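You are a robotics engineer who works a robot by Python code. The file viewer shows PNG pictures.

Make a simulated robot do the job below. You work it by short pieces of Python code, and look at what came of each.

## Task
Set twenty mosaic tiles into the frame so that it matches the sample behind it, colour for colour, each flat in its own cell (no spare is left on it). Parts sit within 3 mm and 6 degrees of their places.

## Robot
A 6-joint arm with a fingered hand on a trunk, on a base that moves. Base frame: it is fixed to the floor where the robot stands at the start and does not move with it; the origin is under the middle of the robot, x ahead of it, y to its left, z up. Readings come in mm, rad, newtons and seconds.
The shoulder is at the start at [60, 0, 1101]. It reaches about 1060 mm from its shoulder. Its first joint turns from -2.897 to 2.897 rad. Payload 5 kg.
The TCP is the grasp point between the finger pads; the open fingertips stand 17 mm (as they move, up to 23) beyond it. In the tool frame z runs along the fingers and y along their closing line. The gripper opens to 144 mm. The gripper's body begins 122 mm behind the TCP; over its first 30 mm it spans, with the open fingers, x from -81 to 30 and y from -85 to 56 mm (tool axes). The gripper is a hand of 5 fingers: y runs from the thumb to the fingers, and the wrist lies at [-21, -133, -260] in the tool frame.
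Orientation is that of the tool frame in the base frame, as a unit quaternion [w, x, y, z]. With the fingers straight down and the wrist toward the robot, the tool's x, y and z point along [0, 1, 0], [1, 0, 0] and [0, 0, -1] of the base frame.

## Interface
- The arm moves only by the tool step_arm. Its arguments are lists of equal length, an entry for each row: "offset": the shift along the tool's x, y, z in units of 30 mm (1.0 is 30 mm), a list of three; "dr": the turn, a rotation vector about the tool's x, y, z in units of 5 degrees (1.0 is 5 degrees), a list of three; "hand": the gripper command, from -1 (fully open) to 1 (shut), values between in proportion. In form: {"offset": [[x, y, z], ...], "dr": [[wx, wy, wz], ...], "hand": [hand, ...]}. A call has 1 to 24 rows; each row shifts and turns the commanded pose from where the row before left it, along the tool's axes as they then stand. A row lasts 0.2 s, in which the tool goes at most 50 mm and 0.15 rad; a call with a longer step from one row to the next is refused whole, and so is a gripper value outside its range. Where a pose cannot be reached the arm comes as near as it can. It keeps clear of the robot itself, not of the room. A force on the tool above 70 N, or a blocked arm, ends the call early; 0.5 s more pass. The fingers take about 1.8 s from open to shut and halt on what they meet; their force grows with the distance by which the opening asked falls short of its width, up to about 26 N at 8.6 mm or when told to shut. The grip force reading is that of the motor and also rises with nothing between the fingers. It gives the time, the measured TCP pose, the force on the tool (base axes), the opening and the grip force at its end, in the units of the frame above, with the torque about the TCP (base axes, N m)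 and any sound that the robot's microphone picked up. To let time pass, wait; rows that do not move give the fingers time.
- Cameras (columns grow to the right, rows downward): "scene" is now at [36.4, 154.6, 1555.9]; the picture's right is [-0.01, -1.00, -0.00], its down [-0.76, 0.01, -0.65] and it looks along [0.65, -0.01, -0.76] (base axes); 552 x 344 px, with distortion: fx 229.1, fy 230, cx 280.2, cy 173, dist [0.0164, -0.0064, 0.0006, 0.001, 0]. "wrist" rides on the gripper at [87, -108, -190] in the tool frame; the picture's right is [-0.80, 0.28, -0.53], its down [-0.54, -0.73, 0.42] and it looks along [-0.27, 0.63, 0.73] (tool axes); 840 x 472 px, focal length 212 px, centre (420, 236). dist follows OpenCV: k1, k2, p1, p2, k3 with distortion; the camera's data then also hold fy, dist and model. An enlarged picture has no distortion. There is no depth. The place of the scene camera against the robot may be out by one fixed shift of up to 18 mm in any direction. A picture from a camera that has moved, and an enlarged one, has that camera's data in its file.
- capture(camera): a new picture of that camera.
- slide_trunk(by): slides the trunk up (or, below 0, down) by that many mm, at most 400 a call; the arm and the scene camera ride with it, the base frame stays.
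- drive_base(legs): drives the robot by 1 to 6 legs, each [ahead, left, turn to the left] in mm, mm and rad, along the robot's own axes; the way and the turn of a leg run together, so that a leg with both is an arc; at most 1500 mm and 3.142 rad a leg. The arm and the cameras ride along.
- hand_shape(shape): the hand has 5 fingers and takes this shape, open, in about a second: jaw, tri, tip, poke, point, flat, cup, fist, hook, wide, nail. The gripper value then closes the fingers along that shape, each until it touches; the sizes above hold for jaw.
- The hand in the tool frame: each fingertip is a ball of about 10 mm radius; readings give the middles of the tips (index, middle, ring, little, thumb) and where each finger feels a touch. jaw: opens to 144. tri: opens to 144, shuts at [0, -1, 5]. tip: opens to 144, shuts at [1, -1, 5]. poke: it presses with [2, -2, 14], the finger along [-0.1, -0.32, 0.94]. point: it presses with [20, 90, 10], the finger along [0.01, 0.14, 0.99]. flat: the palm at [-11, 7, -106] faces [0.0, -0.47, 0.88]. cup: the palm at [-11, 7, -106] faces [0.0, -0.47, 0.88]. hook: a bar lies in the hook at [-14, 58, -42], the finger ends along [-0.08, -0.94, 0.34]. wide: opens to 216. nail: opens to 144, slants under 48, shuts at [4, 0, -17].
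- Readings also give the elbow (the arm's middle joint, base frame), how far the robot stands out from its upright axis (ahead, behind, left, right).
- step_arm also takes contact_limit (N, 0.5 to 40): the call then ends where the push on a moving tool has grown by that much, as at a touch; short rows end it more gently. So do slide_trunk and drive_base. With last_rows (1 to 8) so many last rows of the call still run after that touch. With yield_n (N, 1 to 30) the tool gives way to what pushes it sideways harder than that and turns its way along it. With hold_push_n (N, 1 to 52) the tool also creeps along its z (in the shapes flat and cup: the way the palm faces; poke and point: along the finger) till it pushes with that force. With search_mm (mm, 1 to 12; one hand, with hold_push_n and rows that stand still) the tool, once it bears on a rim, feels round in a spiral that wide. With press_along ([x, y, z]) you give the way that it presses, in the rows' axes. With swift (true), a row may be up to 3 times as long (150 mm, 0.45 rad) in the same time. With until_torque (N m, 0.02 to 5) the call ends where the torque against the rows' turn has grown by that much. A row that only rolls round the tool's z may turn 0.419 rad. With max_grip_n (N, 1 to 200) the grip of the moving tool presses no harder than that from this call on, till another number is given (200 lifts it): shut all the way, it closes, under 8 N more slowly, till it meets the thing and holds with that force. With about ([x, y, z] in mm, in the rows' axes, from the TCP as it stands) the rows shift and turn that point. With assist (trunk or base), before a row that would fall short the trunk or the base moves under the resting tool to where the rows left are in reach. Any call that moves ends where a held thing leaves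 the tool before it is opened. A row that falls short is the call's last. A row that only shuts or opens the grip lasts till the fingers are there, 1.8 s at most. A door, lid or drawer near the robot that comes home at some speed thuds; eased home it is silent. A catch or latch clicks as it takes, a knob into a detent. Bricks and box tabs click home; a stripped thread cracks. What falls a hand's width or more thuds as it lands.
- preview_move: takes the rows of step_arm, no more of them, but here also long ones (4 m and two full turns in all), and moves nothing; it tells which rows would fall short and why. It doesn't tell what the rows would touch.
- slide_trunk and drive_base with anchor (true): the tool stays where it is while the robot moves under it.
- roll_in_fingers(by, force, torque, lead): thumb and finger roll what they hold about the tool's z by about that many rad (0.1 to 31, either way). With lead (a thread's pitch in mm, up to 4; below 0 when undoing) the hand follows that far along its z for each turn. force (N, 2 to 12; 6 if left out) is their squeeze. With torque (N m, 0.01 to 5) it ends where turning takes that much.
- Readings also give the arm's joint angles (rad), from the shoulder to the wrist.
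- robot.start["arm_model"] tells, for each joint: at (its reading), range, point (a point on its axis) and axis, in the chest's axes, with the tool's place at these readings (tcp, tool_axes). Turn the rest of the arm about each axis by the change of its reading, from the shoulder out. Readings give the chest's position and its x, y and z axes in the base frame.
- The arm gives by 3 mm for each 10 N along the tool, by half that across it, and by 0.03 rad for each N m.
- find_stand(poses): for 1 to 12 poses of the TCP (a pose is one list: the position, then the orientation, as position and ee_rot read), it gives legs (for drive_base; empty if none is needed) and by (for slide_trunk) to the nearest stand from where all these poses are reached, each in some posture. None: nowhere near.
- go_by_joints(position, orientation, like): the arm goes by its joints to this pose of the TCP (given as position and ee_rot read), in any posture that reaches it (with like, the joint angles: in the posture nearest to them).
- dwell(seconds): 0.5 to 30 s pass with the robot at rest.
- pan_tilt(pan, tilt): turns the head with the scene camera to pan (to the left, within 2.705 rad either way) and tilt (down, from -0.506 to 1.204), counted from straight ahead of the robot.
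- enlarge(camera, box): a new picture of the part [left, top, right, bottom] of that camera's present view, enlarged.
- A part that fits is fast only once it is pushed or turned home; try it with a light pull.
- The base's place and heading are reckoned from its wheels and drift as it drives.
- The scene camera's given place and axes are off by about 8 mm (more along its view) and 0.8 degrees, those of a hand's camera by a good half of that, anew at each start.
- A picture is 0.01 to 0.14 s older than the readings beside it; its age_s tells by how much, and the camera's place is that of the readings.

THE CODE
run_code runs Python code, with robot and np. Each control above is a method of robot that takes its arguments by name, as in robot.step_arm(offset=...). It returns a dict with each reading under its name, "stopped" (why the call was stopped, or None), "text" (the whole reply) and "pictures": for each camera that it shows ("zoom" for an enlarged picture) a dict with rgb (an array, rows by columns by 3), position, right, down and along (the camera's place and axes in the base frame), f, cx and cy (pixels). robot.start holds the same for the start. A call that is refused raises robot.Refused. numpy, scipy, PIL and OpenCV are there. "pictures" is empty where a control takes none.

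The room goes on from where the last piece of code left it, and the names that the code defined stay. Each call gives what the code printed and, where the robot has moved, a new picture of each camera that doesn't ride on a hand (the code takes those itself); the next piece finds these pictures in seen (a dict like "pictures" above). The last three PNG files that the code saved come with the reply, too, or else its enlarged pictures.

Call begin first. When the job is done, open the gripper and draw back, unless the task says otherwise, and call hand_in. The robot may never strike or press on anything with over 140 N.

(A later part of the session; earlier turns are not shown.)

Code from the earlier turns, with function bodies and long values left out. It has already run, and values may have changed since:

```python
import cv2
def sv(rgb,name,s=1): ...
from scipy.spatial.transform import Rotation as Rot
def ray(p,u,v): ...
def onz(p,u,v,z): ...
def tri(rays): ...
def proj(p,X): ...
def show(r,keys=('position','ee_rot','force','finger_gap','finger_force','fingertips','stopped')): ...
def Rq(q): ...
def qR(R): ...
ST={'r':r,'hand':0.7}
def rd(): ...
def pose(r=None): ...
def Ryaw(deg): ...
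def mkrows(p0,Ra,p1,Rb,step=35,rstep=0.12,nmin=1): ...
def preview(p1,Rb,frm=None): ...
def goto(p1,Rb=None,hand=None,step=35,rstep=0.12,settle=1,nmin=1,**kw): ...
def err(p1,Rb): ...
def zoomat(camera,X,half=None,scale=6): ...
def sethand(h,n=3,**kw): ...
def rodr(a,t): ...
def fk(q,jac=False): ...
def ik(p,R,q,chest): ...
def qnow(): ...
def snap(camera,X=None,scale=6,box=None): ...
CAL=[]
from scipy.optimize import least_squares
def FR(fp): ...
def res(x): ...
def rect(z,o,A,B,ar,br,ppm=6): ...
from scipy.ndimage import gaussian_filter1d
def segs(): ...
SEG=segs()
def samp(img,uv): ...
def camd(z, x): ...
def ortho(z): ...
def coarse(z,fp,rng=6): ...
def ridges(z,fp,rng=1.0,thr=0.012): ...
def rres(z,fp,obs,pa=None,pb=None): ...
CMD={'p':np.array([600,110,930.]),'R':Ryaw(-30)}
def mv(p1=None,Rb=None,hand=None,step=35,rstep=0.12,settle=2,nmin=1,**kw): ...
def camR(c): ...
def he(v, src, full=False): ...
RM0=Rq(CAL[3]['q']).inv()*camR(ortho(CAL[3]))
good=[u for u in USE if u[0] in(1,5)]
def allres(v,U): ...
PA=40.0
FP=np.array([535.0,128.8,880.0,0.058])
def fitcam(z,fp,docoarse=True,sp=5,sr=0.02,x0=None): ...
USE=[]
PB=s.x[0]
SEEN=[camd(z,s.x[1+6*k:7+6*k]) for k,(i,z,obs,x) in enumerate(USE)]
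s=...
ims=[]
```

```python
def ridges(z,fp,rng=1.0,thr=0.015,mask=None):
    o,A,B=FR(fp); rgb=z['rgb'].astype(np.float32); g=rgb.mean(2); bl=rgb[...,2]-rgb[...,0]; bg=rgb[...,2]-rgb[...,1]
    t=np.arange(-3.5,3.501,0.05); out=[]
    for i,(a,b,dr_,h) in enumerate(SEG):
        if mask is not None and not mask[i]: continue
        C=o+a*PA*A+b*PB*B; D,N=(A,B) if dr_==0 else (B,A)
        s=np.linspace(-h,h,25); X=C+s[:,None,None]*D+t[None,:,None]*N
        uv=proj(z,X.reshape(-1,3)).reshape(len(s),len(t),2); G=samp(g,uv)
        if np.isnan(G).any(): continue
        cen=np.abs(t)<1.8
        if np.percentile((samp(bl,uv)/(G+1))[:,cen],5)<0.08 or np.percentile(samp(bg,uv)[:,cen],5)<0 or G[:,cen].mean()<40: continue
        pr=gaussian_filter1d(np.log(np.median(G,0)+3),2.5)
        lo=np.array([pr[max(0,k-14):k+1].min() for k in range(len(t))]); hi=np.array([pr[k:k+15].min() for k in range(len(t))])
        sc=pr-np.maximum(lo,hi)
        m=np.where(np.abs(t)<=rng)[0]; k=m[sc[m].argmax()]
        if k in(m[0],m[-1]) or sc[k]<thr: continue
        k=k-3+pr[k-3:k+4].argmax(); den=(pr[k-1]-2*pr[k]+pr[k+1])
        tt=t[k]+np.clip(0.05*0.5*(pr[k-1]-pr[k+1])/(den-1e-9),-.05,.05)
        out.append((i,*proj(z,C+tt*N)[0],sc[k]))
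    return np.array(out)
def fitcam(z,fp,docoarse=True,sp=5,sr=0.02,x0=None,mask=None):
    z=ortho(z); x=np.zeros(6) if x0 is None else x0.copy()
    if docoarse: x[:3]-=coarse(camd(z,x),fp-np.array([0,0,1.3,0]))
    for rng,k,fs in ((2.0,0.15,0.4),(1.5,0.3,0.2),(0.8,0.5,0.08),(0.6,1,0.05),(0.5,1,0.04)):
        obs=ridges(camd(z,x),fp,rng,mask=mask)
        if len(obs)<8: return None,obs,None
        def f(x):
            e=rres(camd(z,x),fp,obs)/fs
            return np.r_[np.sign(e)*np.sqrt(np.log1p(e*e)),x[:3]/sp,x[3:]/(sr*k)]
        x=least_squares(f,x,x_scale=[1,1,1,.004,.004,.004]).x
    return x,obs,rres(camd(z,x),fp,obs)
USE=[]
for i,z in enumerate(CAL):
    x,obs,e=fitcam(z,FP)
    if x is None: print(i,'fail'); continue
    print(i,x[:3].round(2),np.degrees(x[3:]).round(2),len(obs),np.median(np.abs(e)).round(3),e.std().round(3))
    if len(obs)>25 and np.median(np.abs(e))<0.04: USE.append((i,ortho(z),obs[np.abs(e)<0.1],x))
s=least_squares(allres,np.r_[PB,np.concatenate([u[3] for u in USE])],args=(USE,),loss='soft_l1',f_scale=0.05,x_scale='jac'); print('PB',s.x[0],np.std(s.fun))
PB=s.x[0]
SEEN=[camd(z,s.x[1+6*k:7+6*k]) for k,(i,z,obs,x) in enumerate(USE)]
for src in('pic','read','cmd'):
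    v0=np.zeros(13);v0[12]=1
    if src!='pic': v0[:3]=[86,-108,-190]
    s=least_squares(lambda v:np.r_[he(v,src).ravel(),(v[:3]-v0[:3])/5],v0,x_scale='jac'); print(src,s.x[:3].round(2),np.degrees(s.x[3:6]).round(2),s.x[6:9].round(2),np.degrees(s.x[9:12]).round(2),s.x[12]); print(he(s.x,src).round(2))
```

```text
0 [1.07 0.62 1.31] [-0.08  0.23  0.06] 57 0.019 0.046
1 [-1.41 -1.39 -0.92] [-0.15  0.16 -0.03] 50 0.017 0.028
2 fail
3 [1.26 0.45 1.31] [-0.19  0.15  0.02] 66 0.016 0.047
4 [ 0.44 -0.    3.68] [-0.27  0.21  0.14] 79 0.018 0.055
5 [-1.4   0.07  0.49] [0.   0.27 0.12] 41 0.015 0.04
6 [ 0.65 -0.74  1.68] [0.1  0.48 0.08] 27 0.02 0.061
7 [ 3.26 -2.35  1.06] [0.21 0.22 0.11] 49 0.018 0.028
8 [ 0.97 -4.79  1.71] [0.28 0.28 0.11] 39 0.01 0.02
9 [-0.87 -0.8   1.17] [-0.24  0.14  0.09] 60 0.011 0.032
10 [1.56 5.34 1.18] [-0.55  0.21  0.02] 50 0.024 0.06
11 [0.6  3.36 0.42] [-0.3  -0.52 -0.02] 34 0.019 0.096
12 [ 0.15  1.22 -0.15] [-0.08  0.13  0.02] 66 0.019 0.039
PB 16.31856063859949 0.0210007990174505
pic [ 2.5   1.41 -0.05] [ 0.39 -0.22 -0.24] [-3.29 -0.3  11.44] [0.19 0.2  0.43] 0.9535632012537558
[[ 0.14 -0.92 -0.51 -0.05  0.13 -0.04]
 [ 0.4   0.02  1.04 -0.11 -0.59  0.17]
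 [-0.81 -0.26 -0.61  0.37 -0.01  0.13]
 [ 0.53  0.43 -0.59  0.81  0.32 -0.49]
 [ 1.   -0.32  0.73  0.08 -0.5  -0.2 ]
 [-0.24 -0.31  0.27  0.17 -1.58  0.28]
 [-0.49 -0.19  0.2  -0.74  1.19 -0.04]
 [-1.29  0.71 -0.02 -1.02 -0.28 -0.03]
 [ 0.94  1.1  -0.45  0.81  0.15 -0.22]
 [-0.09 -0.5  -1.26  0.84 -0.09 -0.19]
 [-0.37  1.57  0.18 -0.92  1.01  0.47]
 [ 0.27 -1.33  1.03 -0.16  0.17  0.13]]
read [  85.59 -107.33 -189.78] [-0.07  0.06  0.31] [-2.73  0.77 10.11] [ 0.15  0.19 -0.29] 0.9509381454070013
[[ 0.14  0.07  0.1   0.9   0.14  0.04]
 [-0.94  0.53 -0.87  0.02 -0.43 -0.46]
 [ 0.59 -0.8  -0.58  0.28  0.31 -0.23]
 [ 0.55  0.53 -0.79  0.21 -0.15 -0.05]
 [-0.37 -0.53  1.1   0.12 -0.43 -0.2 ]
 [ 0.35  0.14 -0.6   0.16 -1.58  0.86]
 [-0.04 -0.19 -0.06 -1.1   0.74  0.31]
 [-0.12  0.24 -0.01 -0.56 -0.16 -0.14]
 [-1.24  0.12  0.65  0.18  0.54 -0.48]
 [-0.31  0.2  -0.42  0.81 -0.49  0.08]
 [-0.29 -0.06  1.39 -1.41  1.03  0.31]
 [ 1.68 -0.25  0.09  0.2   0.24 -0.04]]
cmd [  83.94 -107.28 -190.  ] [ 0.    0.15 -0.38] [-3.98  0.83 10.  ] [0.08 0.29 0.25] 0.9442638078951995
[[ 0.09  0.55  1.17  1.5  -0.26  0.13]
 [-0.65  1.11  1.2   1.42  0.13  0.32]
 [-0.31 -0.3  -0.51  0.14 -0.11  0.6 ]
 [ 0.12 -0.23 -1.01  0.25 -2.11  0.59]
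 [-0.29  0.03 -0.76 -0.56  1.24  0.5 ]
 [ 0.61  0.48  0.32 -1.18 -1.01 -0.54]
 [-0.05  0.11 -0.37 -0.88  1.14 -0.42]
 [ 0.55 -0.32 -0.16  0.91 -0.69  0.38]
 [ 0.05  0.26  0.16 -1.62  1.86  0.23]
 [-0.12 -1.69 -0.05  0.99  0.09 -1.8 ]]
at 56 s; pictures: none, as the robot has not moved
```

```python
PA,PB=38.0,15.5
FP=np.array([532.0,129.0,890.5,0.061])
# mount as the pictures give it
MGp=np.mean([Rq(z['q']).inv().apply(z['position']-z['tcp']) for z in CAL],0)
MGR=Rot.concatenate([Rq(z['q']).inv()*camR(ortho(z)) for z in CAL]).mean(); print(MGp)
def toolof(z):
    R1=camR(ortho(z))*MGR.inv(); R=Rot.concatenate([R1,Rq(z['q'])]).mean()
    p1=np.array(z['position'])-R.apply(MGp); return (p1+z['tcp'])/2,R
MT={'p':MGp.copy(),'R':MGR}
def camat(z,p,R):
    c=dict(z); c['position']=p+R.apply(MT['p']); c['right'],c['down'],c['along']=(R*MT['R']).as_matrix().T; return c
def calcam(z): return camat(z,*toolof(z))
OB=[(i,ortho(z),obs) for i,z,obs,x in USE]
def bres(v):
    Mp=MGp+v[:3]; MR=Rot.from_rotvec(v[3:6])*MGR; fp=v[6:10]; out=[v[:3]/4,v[3:6]/0.01]
    for k,(i,z,obs) in enumerate(OB):
        p,R=TO[k]; d=v[10+6*k:16+6*k]; p=p+d[:3]; R=Rot.from_rotvec(d[3:])*R
        c=dict(z); c['position']=p+R.apply(Mp); c['right'],c['down'],c['along']=(R*MR).as_matrix().T
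        out+= [rres(c,fp,obs)/0.05,d[:3]/0.5,d[3:]/0.0015]
    return np.concatenate(out)
TO=[toolof(z) for i,z,obs in OB]
s=least_squares(bres,np.r_[np.zeros(6),FP,np.zeros(6*len(OB))],x_scale='jac'); v=s.x
print(v[:3].round(2),np.degrees(v[3:6]).round(2),v[6:10]); print(np.sqrt(np.diag(np.linalg.inv(s.jac.T@s.jac)))[:10].round(4))
print((v[10:].reshape(-1,6)*[1,1,1,57.3,57.3,57.3]).round(2))
MT={'p':MGp+v[:3],'R':Rot.from_rotvec(v[3:6])*MGR}; FP=v[6:10].copy()
r=mv([600,150,950],Ryaw(0)); r=mv([695,200,930],Ryaw(0))
z=snap('wrist',[695,214,885],scale=6); T1=[z]; sv(z['rgb'],'a.png',1.5)
r=mv([660,190,925],Ryaw(0))
z=snap('wrist',[695,214,885],scale=6); T1.append(z); sv(z['rgb'],'b.png',1.5)
r=mv([720,170,925],Ryaw(-30))
z=snap('wrist',[695,214,885],scale=6); T1.append(z); sv(z['rgb'],'c.png',1.5)
```

```text
[  86.45198073 -108.40479573 -190.9684806 ]
[-1.23  0.18 -0.54] [-0.21 -0.08 -0.11] [5.31965841e+02 1.28887876e+02 8.92411710e+02 5.90423164e-02]
[3.7930e-01 3.6450e-01 3.9760e+00 6.0000e-04 6.0000e-04 4.2000e-03
 2.7020e-01 2.7770e-01 3.9794e+00 4.2000e-03]
[[-0.18  0.24  0.43 -0.04 -0.05 -0.  ]
 [ 0.37 -0.21  0.2   0.01  0.01  0.01]
 [ 0.15  0.56  0.75 -0.02 -0.07  0.01]
 [-0.77 -0.31  0.62 -0.06 -0.04  0.05]
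 [-0.27  0.37 -0.98 -0.05  0.05  0.04]
 [-0.04 -0.05 -0.27 -0.05  0.15 -0.05]
 [ 0.24  0.26 -0.25 -0.03 -0.09 -0.02]
 [ 0.69 -0.38  0.06  0.02  0.02 -0.01]
 [ 0.21 -0.5  -0.01 -0.08 -0.09  0.07]
 [ 0.06 -0.02  0.76 -0.06 -0.04  0.01]
 [ 0.53 -0.7  -0.94  0.21 -0.08 -0.09]
 [-0.99  0.74 -0.37  0.02 -0.07 -0.02]]
at 61 s; pictures: scene, a.png, b.png, c.png
```

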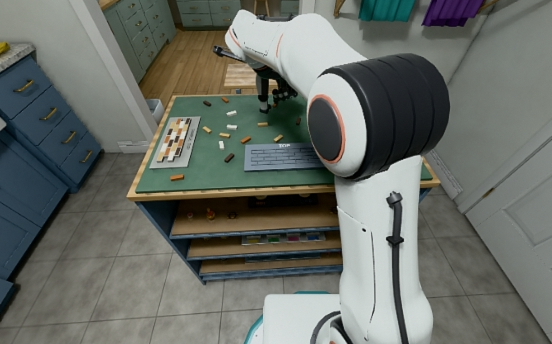

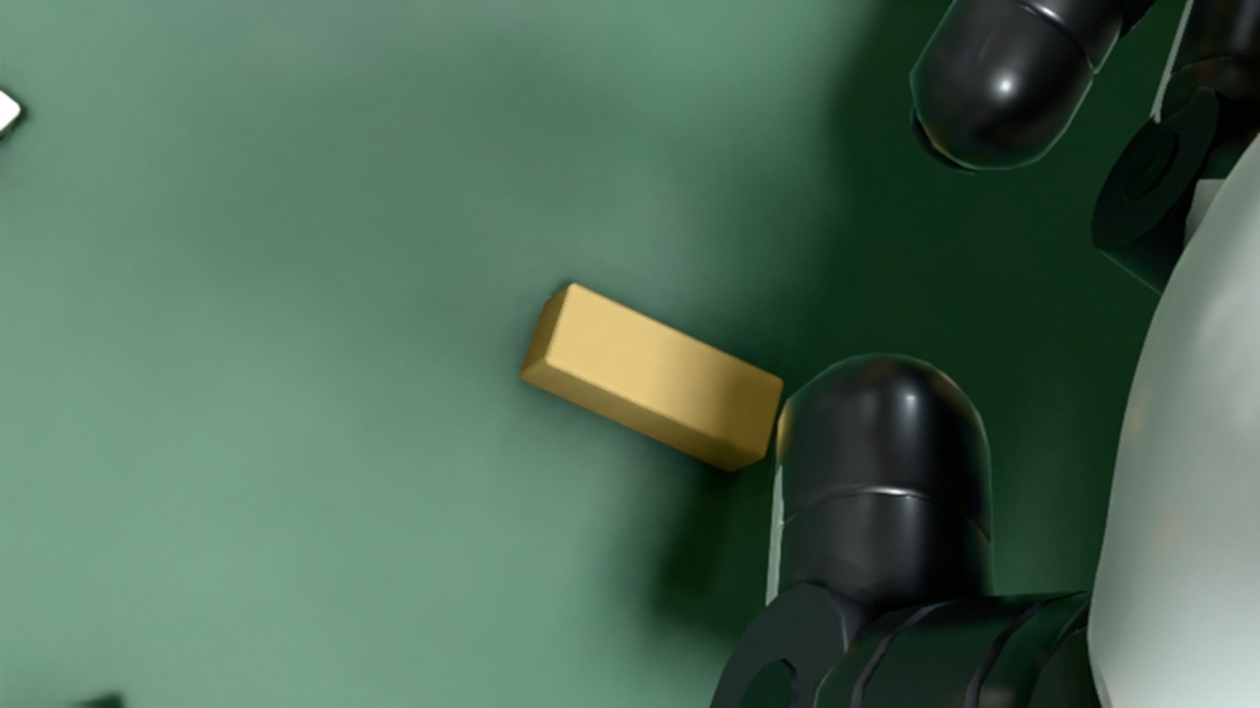

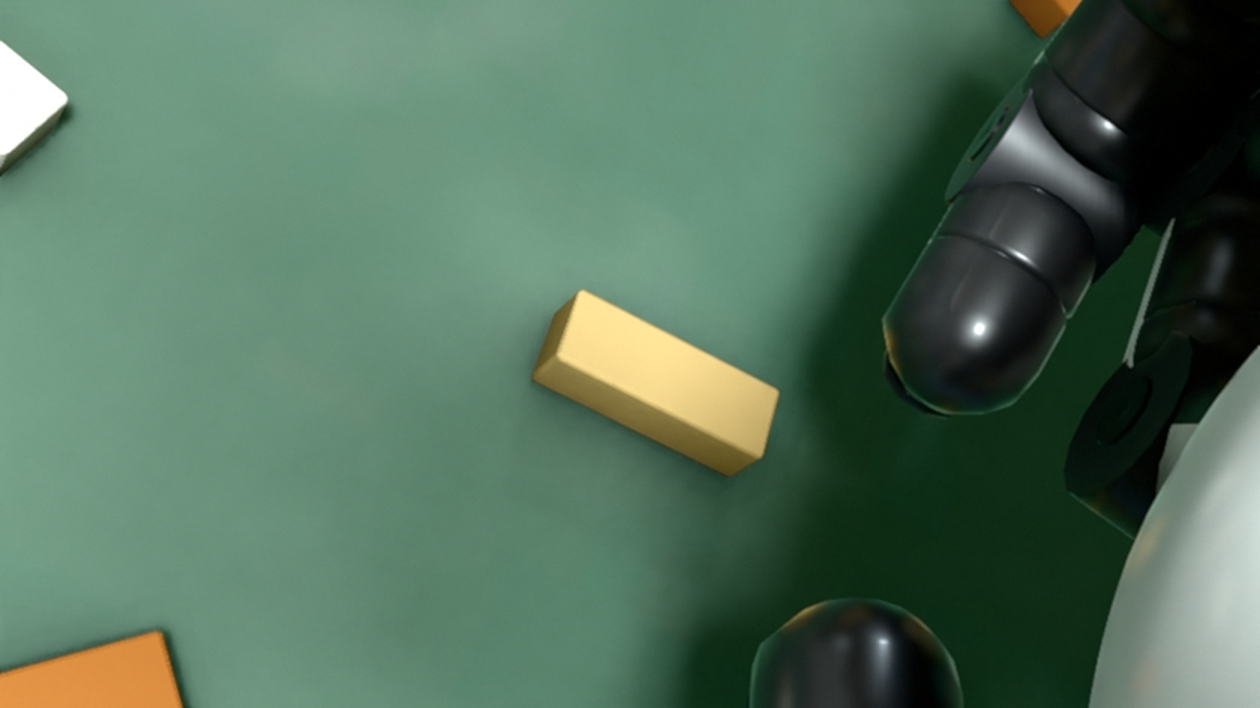

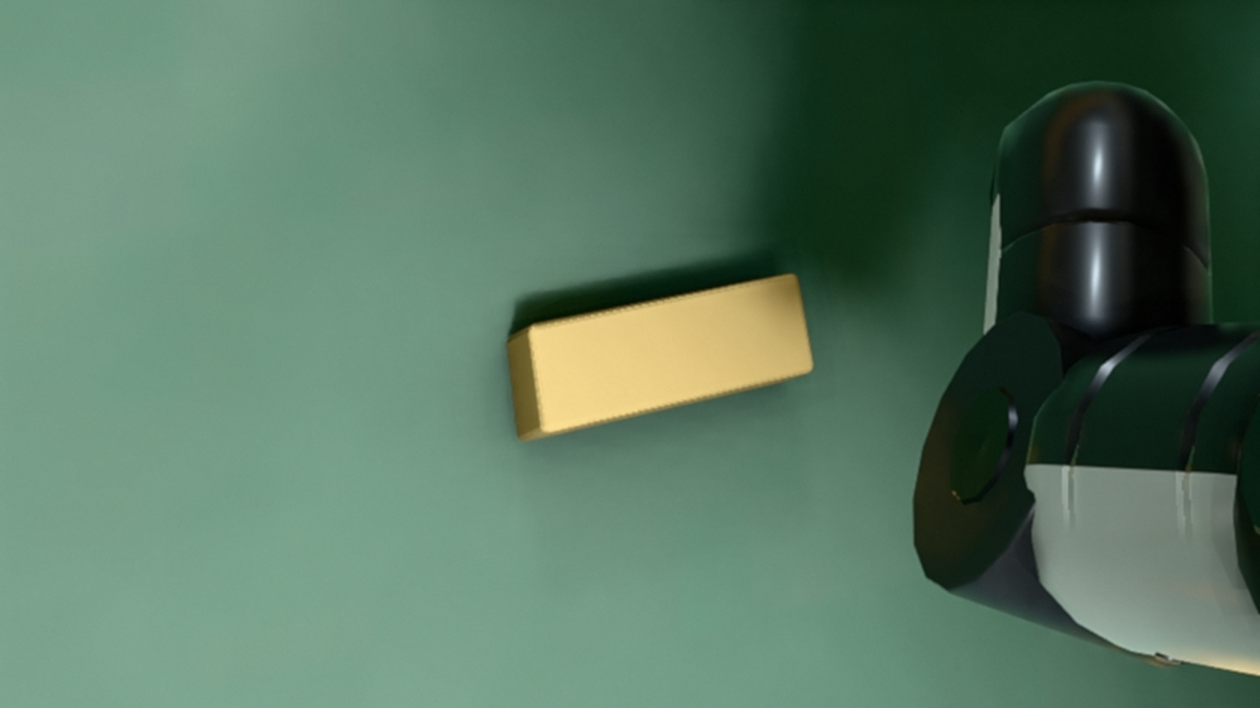

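```python
DIM=np.array([35.,12.,9.])
ZM=883.0
def bedges(dim):
    E=[]
    for ax in range(3):
        o=[k for k in range(3) if k!=ax]
        for s1 in(-1,1):
            for s2 in(-1,1):
                a=np.zeros(3);a[o[0]]=s1*dim[o[0]]/2;a[o[1]]=s2*dim[o[1]]/2;b=a.copy();a[ax]=-dim[ax]/2;b[ax]=dim[ax]/2
                n1=np.zeros(3);n1[o[0]]=s1;n2=np.zeros(3);n2[o[1]]=s2
                E.append((a,b,n1,n2))
    return E
def tileobs(z,c,R,dim,rng,mask=None,internal=True):
    rgb=z['rgb'].astype(np.float32); out=[]; cam=R.inv().apply(z['position']-c); cuv=proj(z,c)[0]
    ch=[np.sqrt(rgb[...,k]+4)*16 for k in range(3)]
    for k,(a,b,n1,n2) in enumerate(bedges(dim)):
        m=(a+b)/2; v=cam-m; v/=np.linalg.norm(v); v1,v2=v@n1,v@n2
        if v1<0 and v2<0: continue
        inter=v1>0 and v2>0
        if inter and (min(v1,v2)<0.15 or not internal): continue
        L=np.linalg.norm(b-a); ua,ub=proj(z,c+R.apply([a,b])); lp=np.linalg.norm(ub-ua)
        if lp<12: continue
        d=(ub-ua)/lp; n=np.array([-d[1],d[0]])
        if n@((ua+ub)/2-cuv)<0: n=-n
        ss=np.linspace(1.5/L,1-1.5/L,max(3,int(lp/5)))
        P=proj(z,c+R.apply(a+np.outer(ss,b-a))); t=np.arange(-rng-4,rng+4.01,0.25)
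        uv=P[:,None,None,:]+t[None,:,None,None]*n+np.array([-2,-1,0,1,2])[None,None,:,None]*d
        pr=np.stack([samp(cc,uv).mean(2) for cc in ch],-1)
        for j in range(len(ss)):
            if np.isnan(pr[j]).any(): continue
            if mask is not None and samp(mask.astype(np.float32),P[j]+np.array([-3,0,3])[:,None]*n).max()>0.1: continue
            g=gaussian_filter1d(pr[j],3,axis=0,order=1)*4
            if inter: sc=np.abs(g.mean(1))
            else: sc=np.sqrt((g.mean(1)*0.6)**2+((g-g.mean(1)[:,None])**2).sum(1))
            mm=np.where(np.abs(t)<=rng)[0]; kk=mm[sc[mm].argmax()]
            if kk in(mm[0],mm[-1]) or sc[kk]<1.5: continue
            tt=t[kk]+0.25*0.5*(sc[kk-1]-sc[kk+1])/(sc[kk-1]-2*sc[kk]+sc[kk+1]-1e-9)
            out.append((k,*(P[j]+tt*n),inter,*n))
    return np.array(out,float).reshape(-1,6)
BEV=0.2 # silhouette lies this far inside the sharp edge (mm)
def tileres(z,c,R,dim,obs):
    E=bedges(dim); A_=proj(z,c+R.apply([e[0] for e in E])); B_=proj(z,c+R.apply([e[1] for e in E])); k=obs[:,0].astype(int)
    d=B_[k]-A_[k]; d/=np.linalg.norm(d,axis=1)[:,None]; n=np.stack([-d[:,1],d[:,0]],1); n*=np.sign((n*obs[:,4:6]).sum(1))[:,None]
    mmpx=((c-z['position'])@z['along'])/z['f']
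    return ((obs[:,1:3]-A_[k])*n).sum(1)*mmpx+BEV*(obs[:,3]==0)
def rob(e): return np.sign(e)*np.sqrt(np.log1p(e*e))
def Rz(a): return Rot.from_euler('z',a)
def tileinit(z,guess,rad=45):
    ppm=3; im=rect(z,np.array([guess[0],guess[1],ZM+DIM[2]/2]),np.array([1.,0,0]),np.array([0,1.,0]),(-rad,rad),(-rad,rad),ppm).astype(np.float32)
    m=((im[...,1]-im[...,0])/(im[...,1]+im[...,0]+1)<0.05)&(im.max(2)>18)&(im[...,0]>=im[...,2]-6)
    m=cv2.morphologyEx(m.astype(np.uint8),cv2.MORPH_OPEN,np.ones((7,7)))
    n,lab,st,cen=cv2.connectedComponentsWithStats(m); best=None
    for i in range(1,n):
        ar=st[i,4]/ppm**2
        if not 330<ar<900: continue
        ys,xs=np.where(lab==i); P=np.stack([xs/ppm-rad,rad-ys/ppm],1); c=P.mean(0); w,V=np.linalg.eigh(np.cov(P.T))
        if best is None or np.linalg.norm(c)<best[0]: best=(np.linalg.norm(c),c+guess[:2],np.arctan2(V[1,1],V[0,1]),np.median(im[lab==i],0))
    return best
def drawbox(z,c,R,dim,im=None,obs=None,s=2):
    if im is None: im=cv2.resize(z['rgb'],None,fx=s,fy=s,interpolation=cv2.INTER_CUBIC)
    cam=R.inv().apply(z['position']-c)
    for a,b,n1,n2 in bedges(dim):
        v=cam-(a+b)/2
        if v@n1<0 and v@n2<0: continue
        ua,ub=(proj(z,c+R.apply([a,b]))*s-0.5)*16; cv2.line(im,tuple(ua.astype(int).tolist()),tuple(ub.astype(int).tolist()),(255,0,255),1,cv2.LINE_AA,4)
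    if obs is not None:
        for o in obs: cv2.circle(im,(int(o[1]*s),int(o[2]*s)),1,(0,0,255),-1)
    return im
def crop(im,uv,w,h):
    l=int(np.clip(uv[0]-w/2,0,im.shape[1]-w));t=int(np.clip(uv[1]-h/2,0,im.shape[0]-h)); return im[t:t+h,l:l+w]
C1=[calcam(z) for z in T1]
b=tileinit(C1[1],np.array([695,214.])); print(b)
v=np.r_[b[1],ZM,b[2],DIM,np.zeros(9)]
def un(v,k): return np.array([v[0],v[1],v[2]+v[6]/2])+v[7+3*k:10+3*k],Rz(v[3]),v[4:7]
for rng,fs in((14,1.0),(8,0.5),(4,0.2),(2.5,0.1),(2,0.1)):
    O=[tileobs(c,*un(v,k),rng) for k,c in enumerate(C1)]
    v=least_squares(lambda v:np.concatenate([rob(tileres(c,*un(v,k),O[k])/fs) for k,c in enumerate(C1)]+[v[7:]/0.5]),v,x_scale='jac').x
print(v.round(2),[np.median(np.abs(tileres(c,*un(v,k),O[k]))) for k,c in enumerate(C1)])
sv(np.hstack([crop(drawbox(c,*un(v,k),obs=O[k]),proj(c,un(v,k)[0])[0]*2,500,400) for k,c in enumerate(C1)]),'a.png')
```

```text
(np.float64(6.765864017233382), array([693.63880251, 207.37247729]), np.float64(1.7164737988370795), array([222., 196., 126.], dtype=float32))
[ 6.9516e+02  2.0726e+02  8.8039e+02  1.6700e+00  3.4400e+01  1.2260e+01
  9.0100e+00  1.8000e-01  2.0000e-02 -1.4000e-01 -1.4000e-01 -4.2000e-01
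 -7.0000e-02 -4.0000e-02  4.0000e-01  2.0000e-01] [np.float64(0.044638292084094755), np.float64(0.020441747339399866), np.float64(0.040246413875723655)]
at 61 s; pictures: a.png
```

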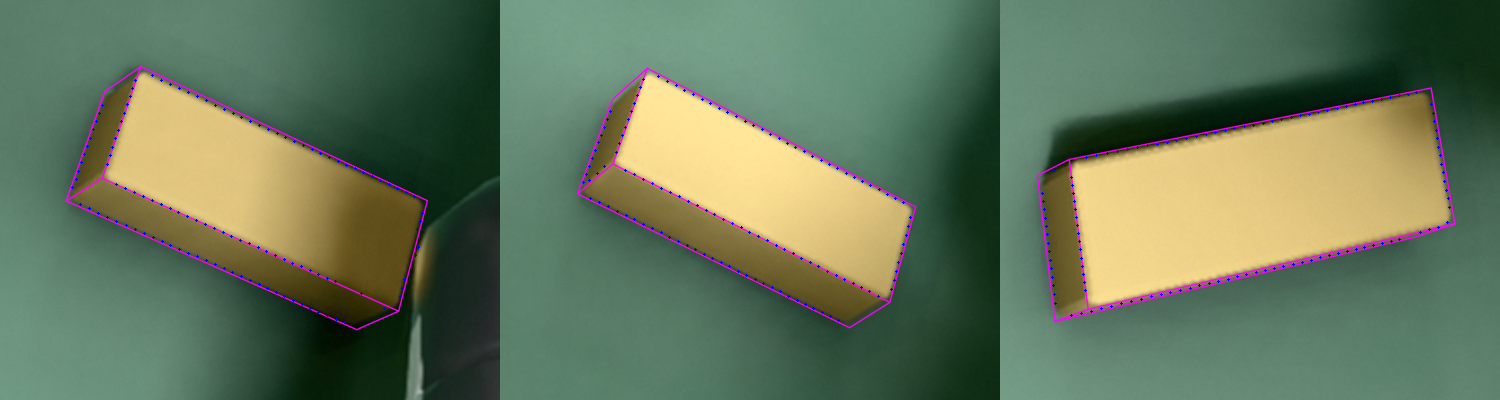

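```python
DIM=np.array([34.5,12.1,9.0]); ZM=880.3
NAIL=np.array([3.7,-0.5,0])
def mf(r=None):
    r=r or ST['r']; return np.array(r.get('mean force',r['force']))
tc=np.array([695.2,207.3]); ty=np.degrees(1.67)-90
R=Ryaw(ty); p=np.r_[tc,900]-R.apply(NAIL)
r=mv(p+[0,0,25],R,hand=0.7); r=mv(p,R,settle=3)
z=snap('wrist',p,scale=6); pt,Rt=toolof(z); print('tool-cmd',(pt-CMD['p']).round(2),np.degrees((Rt*R.inv()).as_rotvec()).round(2),mf())
sv(z['rgb'],'a.png')
p=p-np.r_[(pt-CMD['p'])[:2],0]*0.7
for zz in np.arange(888,868,-1.5):
    r=mv([p[0],p[1],zz],R,settle=3); print(zz,r['position'],mf(),r['fingertips'][0],r['fingertips'][4],[k for k in r if 'touch' in k or 'feel' in k])
    if mf()[2]>1.5: break
z=snap('wrist',CMD['p'],scale=6); sv(z['rgb'],'b.png',1.5); ZT=z
print(r['text'])
```

```text
tool-cmd [0.87 1.56 2.4 ] [0.   0.26 0.22] [ 0.16 -0.1  -0.7 ]
888.0 [695.1, 205.8, 888.6] [-0.25  0.25 -0.27] [3.4, 20.7, -16.6] [2.7, -22.0, -17.8] []
886.5 [696.7, 204.2, 888.0] [ 0.06  0.03 -0.35] [3.4, 20.7, -16.6] [2.7, -22.0, -17.8] []
885.0 [697.1, 203.5, 885.9] [ 0.01 -0.14 -0.04] [3.4, 20.7, -16.6] [2.7, -22.0, -17.8] []
883.5 [696.2, 203.0, 885.1] [-0.02  0.02  0.09] [3.4, 20.7, -16.6] [2.7, -22.0, -17.8] []
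882.0 [696.4, 203.4, 881.5] [-0.49  0.02  0.27] [3.4, 20.7, -16.6] [2.7, -22.0, -17.8] []
880.5 [696.1, 202.3, 881.5] [-0.16 -0.03 -0.01] [3.4, 20.7, -16.6] [2.7, -22.0, -17.8] []
879.0 [696.6, 204.1, 880.7] [-0.3  -0.2   0.16] [3.4, 20.7, -16.6] [2.7, -22.0, -17.8] []
877.5 [697.1, 202.9, 879.1] [-0.13 -0.13  0.33] [3.4, 20.7, -16.6] [2.7, -22.0, -17.8] []
876.0 [697.0, 202.4, 877.7] [0.06 0.02 0.38] [3.4, 20.7, -16.6] [2.7, -22.0, -17.8] []
874.5 [696.9, 201.9, 876.3] [ 0.33  0.07 -0.14] [3.4, 20.7, -16.6] [2.7, -22.0, -17.8] []
873.0 [697.6, 202.5, 874.8] [-0.02  0.26  0.05] [3.4, 20.7, -16.6] [2.7, -22.0, -17.8] []
871.5 [697.4, 203.3, 871.8] [ 0.11 -0.35 -0.08] [3.4, 20.7, -16.6] [2.7, -22.0, -17.8] []
870.0 [696.7, 202.4, 871.8] [ 0.32  0.24 -0.16] [3.4, 20.7, -16.6] [2.7, -22.0, -17.8] []
868.5 [697.0, 203.0, 869.1] [-0.13  0.07  0.2 ] [3.4, 20.7, -16.6] [2.7, -22.0, -17.8] []
clock: 76.0
position: [697.0, 203.0, 869.1]
ee_rot: [-0.002, 0.67, 0.742, -0.002]
force: [-0.3, 0.3, -0.9]
mean force: [-0.13, 0.07, 0.2]
torque: [0.02, 0.01, -0.05]
finger_gap: 20.7
finger_force: 0.1
shape: nail
fingertips: [[3.4, 20.7, -16.6], [-12.5, -5.0, -66.9], [-35.5, -10.3, -78.8], [-51.6, -10.6, -88.4], [2.7, -22.0, -17.8]]
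joint angles: [-0.319, 0.3, 0.0, 1.684, -0.412, 0.628, 0.23]
elbow: [196.0, 43.6, 1260.8]
joints allow a turn about the tool's z of: [1.92, -2.094]
trunk travel left (down, up): [-340.0, 250.0]
robot x, y, heading: [1.3, 2.9, -0.001]
stands out: [776.0, 319.0, 319.0, 319.0]
chest position: [1.2, 0.3, 933.8]
chest axes: [[1.0, 0.0, -0.0011], [0.0, 1.0, -0.0009], [0.0011, 0.0009, 1.0]]
head pan, tilt: [-0.009, 0.864]
at 76 s; pictures: scene, a.png, b.png
```

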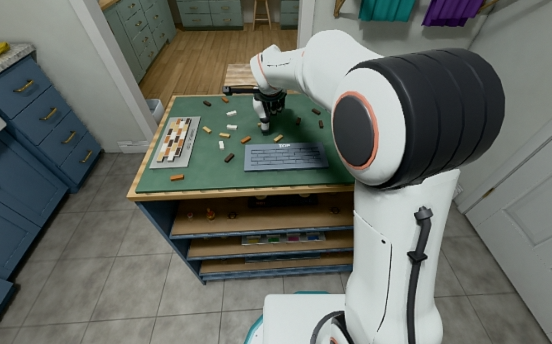

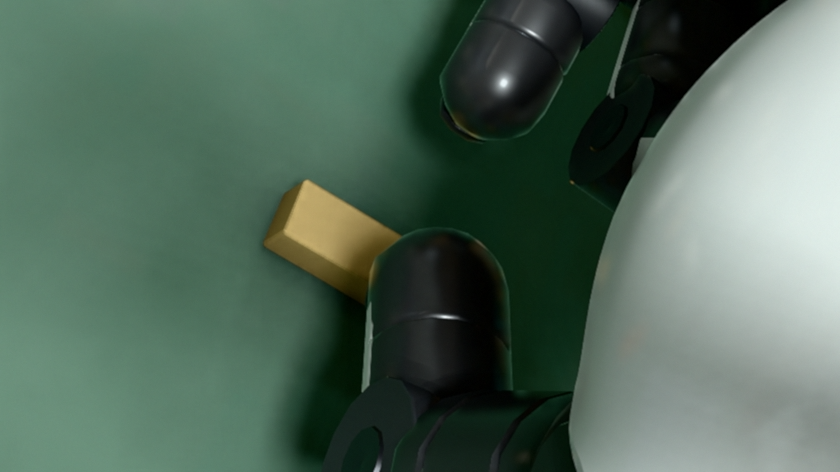

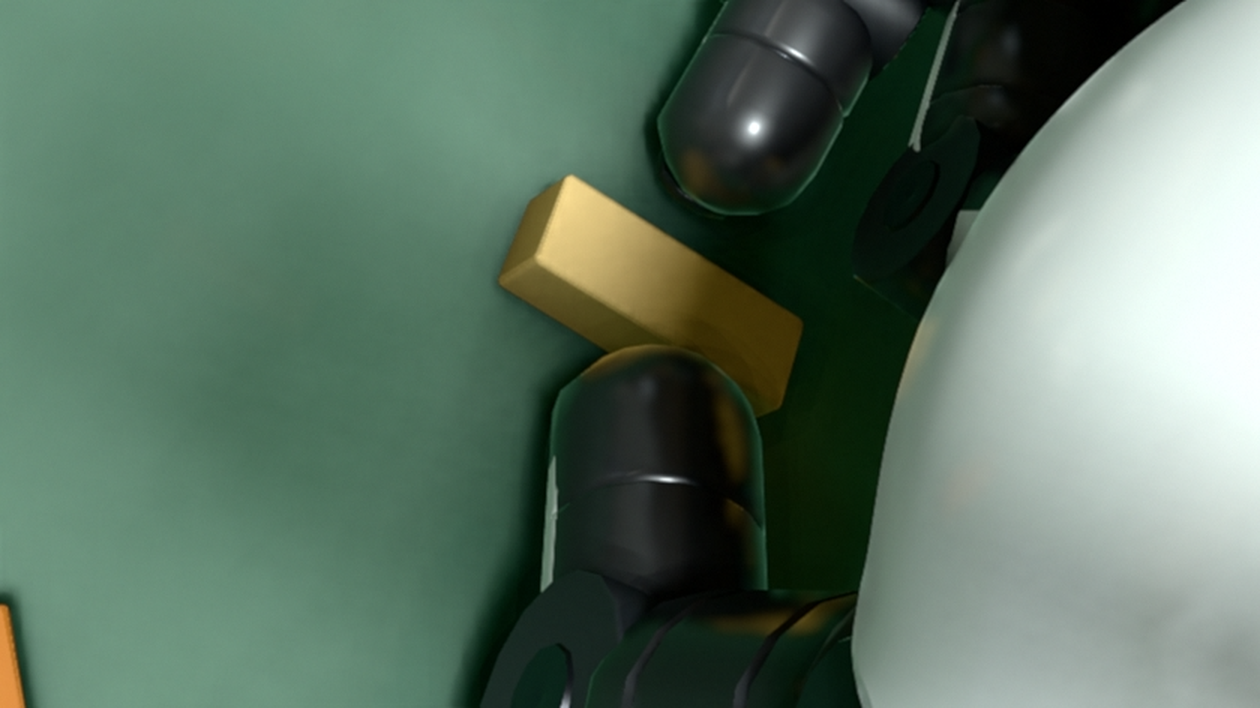

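```python
print(CMD['p'])
for zz in np.arange(867.5,858,-1.0):
    r=mv([p[0],p[1],zz],R,settle=3); print(zz,r['position'],mf(),r['fingertips'][0],r['fingertips'][4])
    if mf()[2]>2.5: break
z=snap('wrist',CMD['p'],scale=6); sv(z['rgb'],'b.png',1.5); ZT=z
print(r['text'])
def fittile(z,c,R,mode='flat',mask=None,sched=((10,0.8),(6,0.4),(3,0.2),(2,0.1)),sp=3,sr=0.3,sz=None,dim=None):
    dim=DIM if dim is None else dim
    x=np.zeros(6); W=np.array([1/sp,1/sp,1/(sz or sp),*( [1e3,1e3] if mode=='flat' else [1/sr,1/sr]),1/sr])
    def un(x): return c+x[:3],Rot.from_rotvec(x[3:])*R
    for rng,fs in sched:
        obs=tileobs(z,*un(x),dim,rng,mask)
        s=least_squares(lambda x:np.r_[rob(tileres(z,*un(x),dim,obs)/fs),x*W],x,x_scale=[1,1,1,.03,.03,.03]); x=s.x
    e=tileres(z,*un(x),dim,obs)
    return (*un(x),obs,e)
c=calcam(z); pt,Rt=toolof(z)
cc,Rc,obs,e=fittile(c,np.array([695.2,207.3,ZM+4.5]),Rz(1.67)); print(cc,Rc.as_euler('xyz',True),np.median(np.abs(e)),'tool',pt,Rt.inv().apply(cc-pt))
sv(crop(drawbox(c,cc,Rc,DIM,obs=obs),proj(c,cc)[0]*2,700,500),'a.png')
```

```text
[695.45565439 202.57306885 868.5       ]
867.5 [695.3, 203.0, 869.2] [-0.22  0.19  0.41] [3.4, 20.7, -16.6] [2.7, -22.0, -17.8]
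866.5 [697.5, 201.8, 866.8] [ 0.14  0.3  -0.15] [3.4, 20.7, -16.6] [2.7, -22.0, -17.8]
865.5 [697.5, 201.8, 866.8] [ 0.06 -0.37 -0.14] [3.4, 20.7, -16.6] [2.7, -22.0, -17.8]
864.5 [696.1, 202.7, 866.2] [0.15 0.32 1.58] [3.4, 20.7, -16.6] [2.7, -22.0, -17.8]
863.5 [696.2, 203.0, 865.9] [ 0.12 -0.26  2.74] [3.4, 20.7, -16.6] [2.7, -22.0, -17.8]
clock: 80.6
position: [696.2, 203.0, 865.9]
ee_rot: [-0.002, 0.67, 0.742, -0.001]
force: [0.2, 0.2, 2.5]
mean force: [0.12, -0.26, 2.74]
torque: [0.02, -0.04, 0.0]
finger_gap: 22.0
finger_force: 0.0
shape: nail
fingertips: [[3.4, 20.7, -16.6], [-12.5, -5.0, -66.9], [-35.5, -10.3, -78.8], [-51.6, -10.6, -88.4], [2.7, -22.0, -17.8]]
touch: [[9.0, 15.4, -5.3], -, -, -, -]
joint angles: [-0.319, 0.3, 0.0, 1.693, -0.414, 0.614, 0.239]
elbow: [193.4, 45.1, 1259.5]
joints allow a turn about the tool's z of: [1.92, -0.175]
trunk travel left (down, up): [-340.0, 250.0]
robot x, y, heading: [1.3, 2.9, -0.001]
stands out: [776.0, 319.0, 319.0, 319.0]
chest position: [1.0, 0.3, 933.8]
chest axes: [[1.0, 0.0, -0.001], [0.0, 1.0, -0.0009], [0.001, 0.0009, 1.0]]
head pan, tilt: [-0.009, 0.864]
[694.82970951 207.69297172 885.04606972] [-1.34229419e-02  1.00959103e-03  9.64647735e+01] 0.0529205366533041 tool [695.87874098 203.31857741 866.21729442] [  4.47887114  -0.65278639 -18.82211877]
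at 81 s; pictures: scene, b.png, a.png
```

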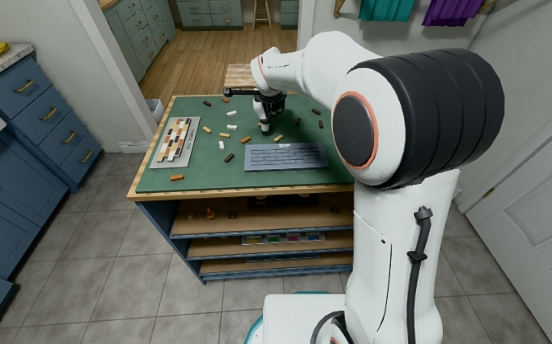

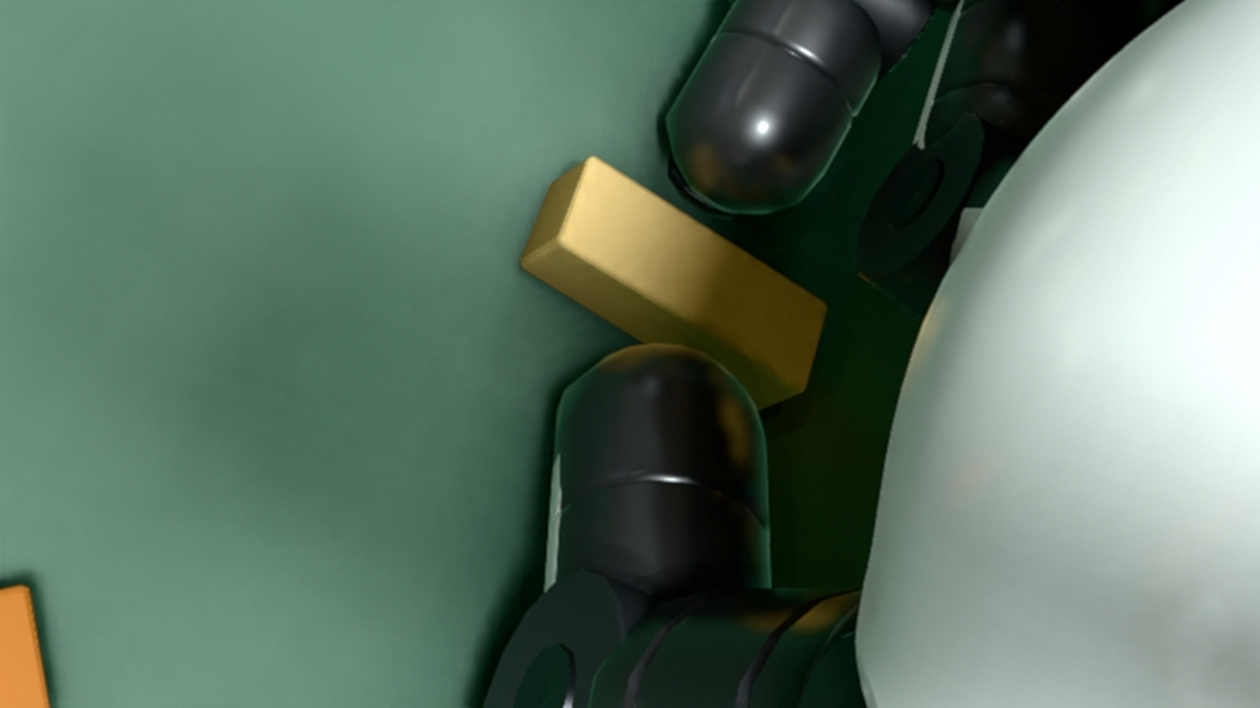

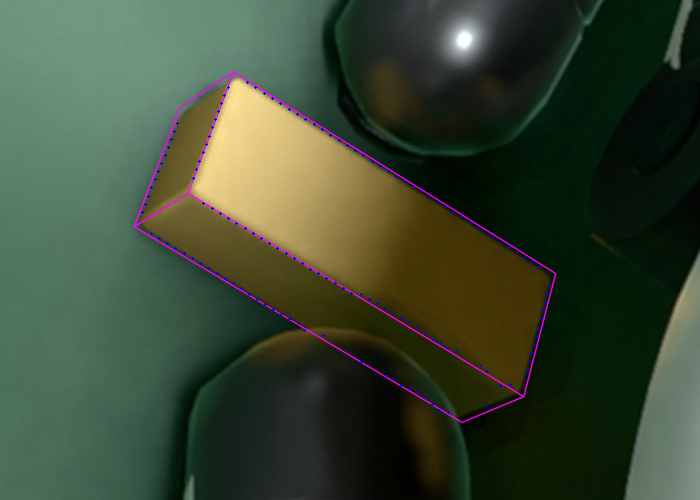

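```python
MT['p']=MT['p']+np.array([0,0,8.4]); FP[2]-=8.4; ZM-=8.4
for zz in [862.8,862.0]:
    r=mv([p[0],p[1],zz],R,settle=3); print(zz,r['position'],mf(),r.get('touch'))
r=mv([p[0],p[1],871.0],R,settle=3); print(r['position'],mf())
def look(X=None,scale=6):
    z=snap('wrist',CMD['p'] if X is None else X,scale=scale); return z
z=look(); c=calcam(z); pt,Rt=toolof(z)
cc,Rc,obs,e=fittile(c,np.array([695.2,207.3,ZM+4.5]),Rz(1.67)); print(cc,Rc.as_euler('xyz',True),np.median(np.abs(e)),'tool',pt,Rt.inv().apply(cc-pt))
for h in [0.8,0.85,0.9,0.95,1.0]:
    r=sethand(h,max_grip_n=5); print(h,r['finger_gap'],r['finger_force'],mf(),r.get('touch'),r['fingertips'][0],r['fingertips'][4])
z=look(); c=calcam(z); pt,Rt=toolof(z)
cc,Rc,obs,e=fittile(c,cc,Rc,mode='free'); print(cc,Rc.as_euler('xyz',True),np.median(np.abs(e)),'tool',pt,Rt.inv().apply(cc-pt))
sv(crop(drawbox(c,cc,Rc,DIM,obs=obs),proj(c,cc)[0]*2,700,500),'a.png')
```

```text
862.8 [696.3, 203.0, 866.5] [-0.35  0.41  4.91] [[8.0, 15.2, -5.1], None, None, None, None]
862.0 [695.7, 203.0, 866.3] [0.48 0.28 5.64] [[9.2, 16.9, -5.0], None, None, None, None]
[696.0, 203.5, 871.1] [-0.03  0.1   0.14]
[695.46034022 207.566128   876.48185655] [-3.51431570e-02 -3.69387248e-03  9.63587289e+01] 0.04201880190664348 tool [695.70123431 202.86035548 870.6823493 ] [ 4.70150831  0.21654044 -5.80392446]
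0.8 13.9 0.0 [-0.07 -0.03  0.21] None [4.0, 16.5, -14.8] [2.3, -18.6, -18.1]
0.85 10.4 0.1 [-0.15 -0.19  0.08] None [4.5, 16.0, -16.2] [2.9, -15.9, -17.0]
0.9 9.1 4.9 [-0.21  0.1  -0.12] [[-1.3, 5.7, -9.2], None, None, None, [-1.6, -5.9, -6.9]] [4.9, 14.3, -17.4] [2.5, -13.9, -19.5]
0.95 8.0 5.1 [ 0.01  0.06 -0.09] [[-1.3, 6.4, -7.9], None, None, None, [-2.1, -6.6, -8.0]] [4.9, 13.9, -16.2] [3.4, -15.0, -18.9]
1.0 7.9 5.5 [-0.13 -0.24  0.42] [[-1.1, 6.4, -7.7], None, None, None, [-1.6, -7.4, -8.2]] [4.9, 13.9, -16.2] [3.2, -13.8, -19.1]
[693.51372652 207.30382639 876.48512871] [ 8.5521355   1.3832858  99.21373582] 0.05466591673822835 tool [695.71611682 202.86708234 870.88872296] [ 4.63395092 -1.7601411  -5.59315477]
at 89 s; pictures: scene, a.png
```

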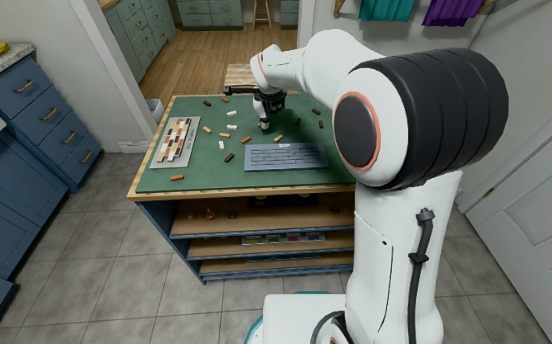

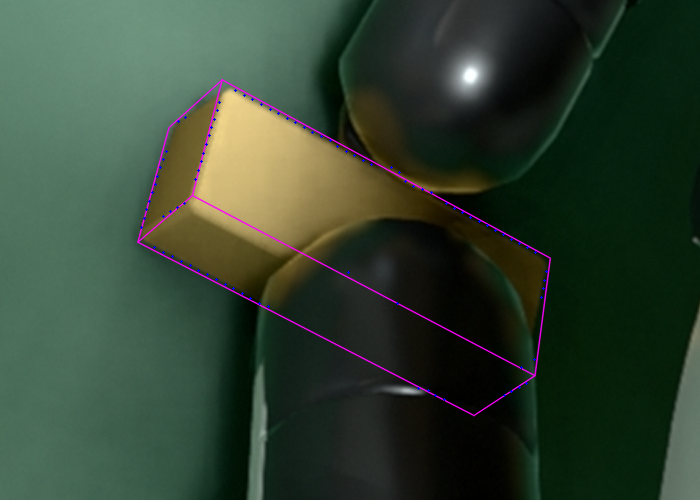

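```python
r=mv(CMD['p']+[0,0,30],step=6,settle=4); print(r['finger_gap'],r['finger_force'],r.get('touch'),mf())
z=look(); sv(z['rgb'],'a.png',1.5); ZH=z
s_=snap('scene',CMD['p'],scale=6); sv(s_['rgb'],'b.png',2)
```

```text
8.0 5.0 [[-0.8, 5.5, -7.7], None, None, None, [-1.6, -5.8, -7.9]] [0.01 0.12 0.01]
at 91 s; pictures: scene, a.png, b.png
```

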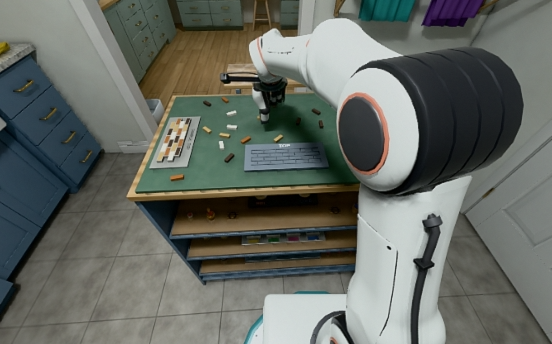

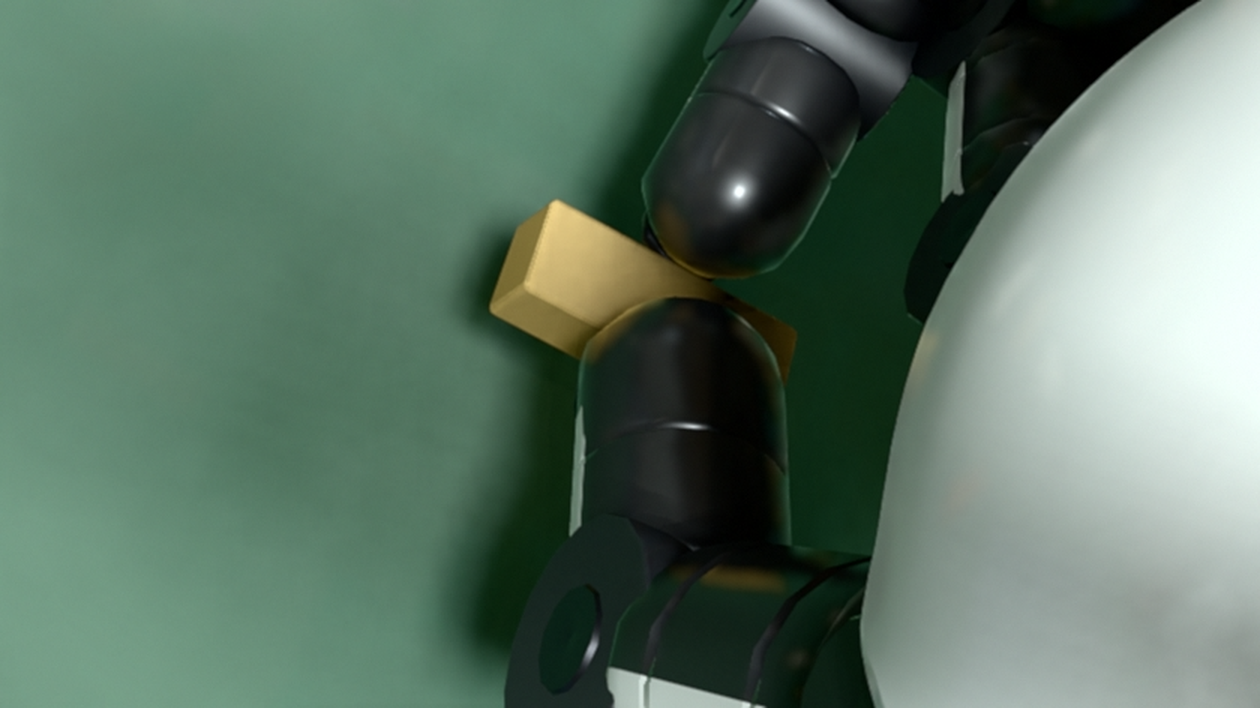

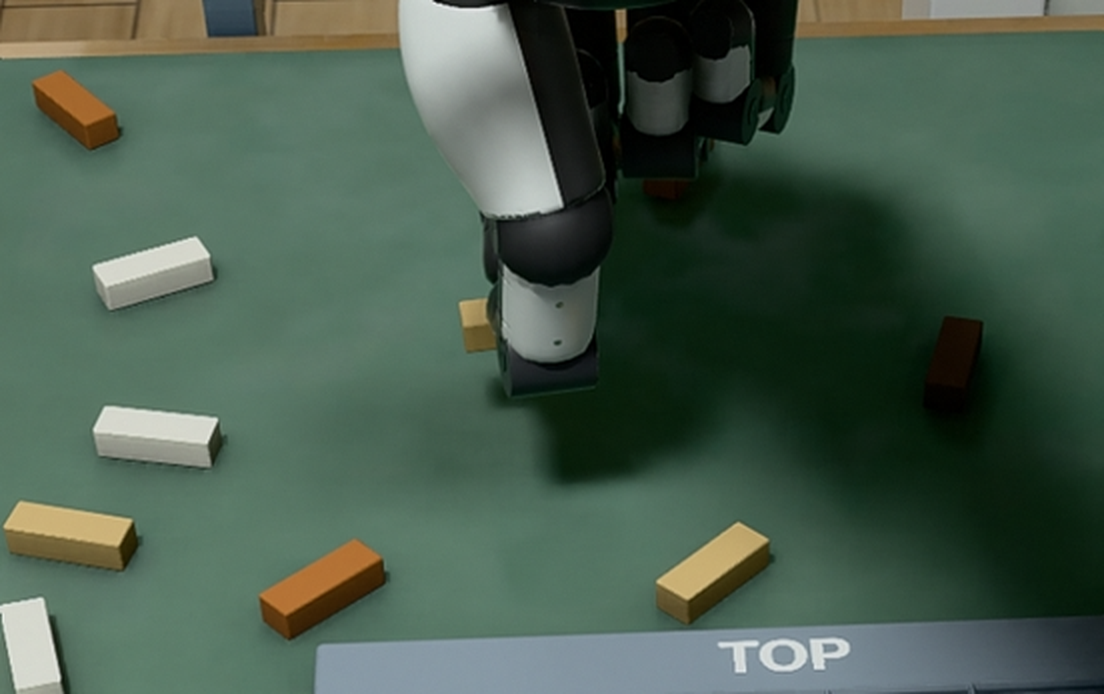

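```python
def npoly(z,pts,s=1.5): 
    P=np.array(pts)/s; return np.stack([(P[:,0]-z['cx'])/z['f'],(P[:,1]-z['cy'])/z['f']],1)
FPOLY=[npoly(ZH,[(578,365),(590,338),(620,312),(655,298),(690,295),(725,303),(760,330),(785,375),(790,550),(870,560),(870,900),(500,900),(505,640),(540,560),(570,530)]),
 npoly(ZH,[(642,190),(643,235),(668,260),(700,279),(740,279),(775,268),(800,240),(835,180),(915,80),(990,0),(1010,-100),(760,-100),(705,50)])]
def fmask(z,dil=9):
    m=np.zeros(z['rgb'].shape[:2],np.uint8)
    for P in FPOLY: cv2.fillPoly(m,[np.round(P*z['f']+[z['cx'],z['cy']]).astype(np.int32)],1)
    return cv2.dilate(m,cv2.getStructuringElement(cv2.MORPH_ELLIPSE,(dil,dil)))
RT0=Rot.from_euler('x',180,degrees=True)  # tile frame in tool frame when level
def inhand(z,c0=(4.0,-1.0,-5.6),R0_=None,sched=((12,1.0),(8,0.5),(4,0.2),(2.5,0.1),(2,0.08))):
    c=camat(z,np.zeros(3),RT0.inv()); m=fmask(z)   # work in a level frame: x tool x, z up
    cc=RT0.inv().apply(c0); Rc=R0_ or Rot.identity()
    cc,Rc,obs,e=fittile(c,cc,Rc,mask=m,sched=sched[:2],sz=1.0)
    cc,Rc,obs,e=fittile(c,cc,Rc,mode='free',mask=m,sched=sched[1:],sr=0.1,sz=1.0)
    im=crop(drawbox(c,cc,Rc,DIM,obs=obs),proj(c,cc)[0]*2,520,400)
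    return dict(c=RT0.apply(cc),R=RT0*Rc,eul=Rc.as_euler('xyz',True),n=len(obs),e=np.median(np.abs(e)),inl=np.mean(np.abs(e)<0.2),im=im)
def pih(h): print('in hand',h['c'].round(2),'rpy',h['eul'].round(1),h['n'],round(h['e'],3),round(h['inl'],2))
h=inhand(ZH); pih(h); ims=[h['im']]
h=inhand(z:=look(),c0=(3,1,-4)); pih(h); ims.append(h['im'])
r=mv([560,100,915],Ryaw(3.4),step=20,rstep=0.06,settle=3)
h=inhand(z:=look()); pih(h); ims.append(h['im'])
sv(np.hstack(ims),'a.png')
```

```text
in hand [ 5.09 -1.98 -5.74] rpy [-0.6  1.4  3.1] 73 0.021 1.0
in hand [ 5.05 -1.93 -5.66] rpy [-0.6  1.5  3.1] 72 0.015 1.0
in hand [ 5.26 -2.67 -6.68] rpy [-0.6  6.3  2. ] 74 0.02 0.96
at 93 s; pictures: scene, a.png
```

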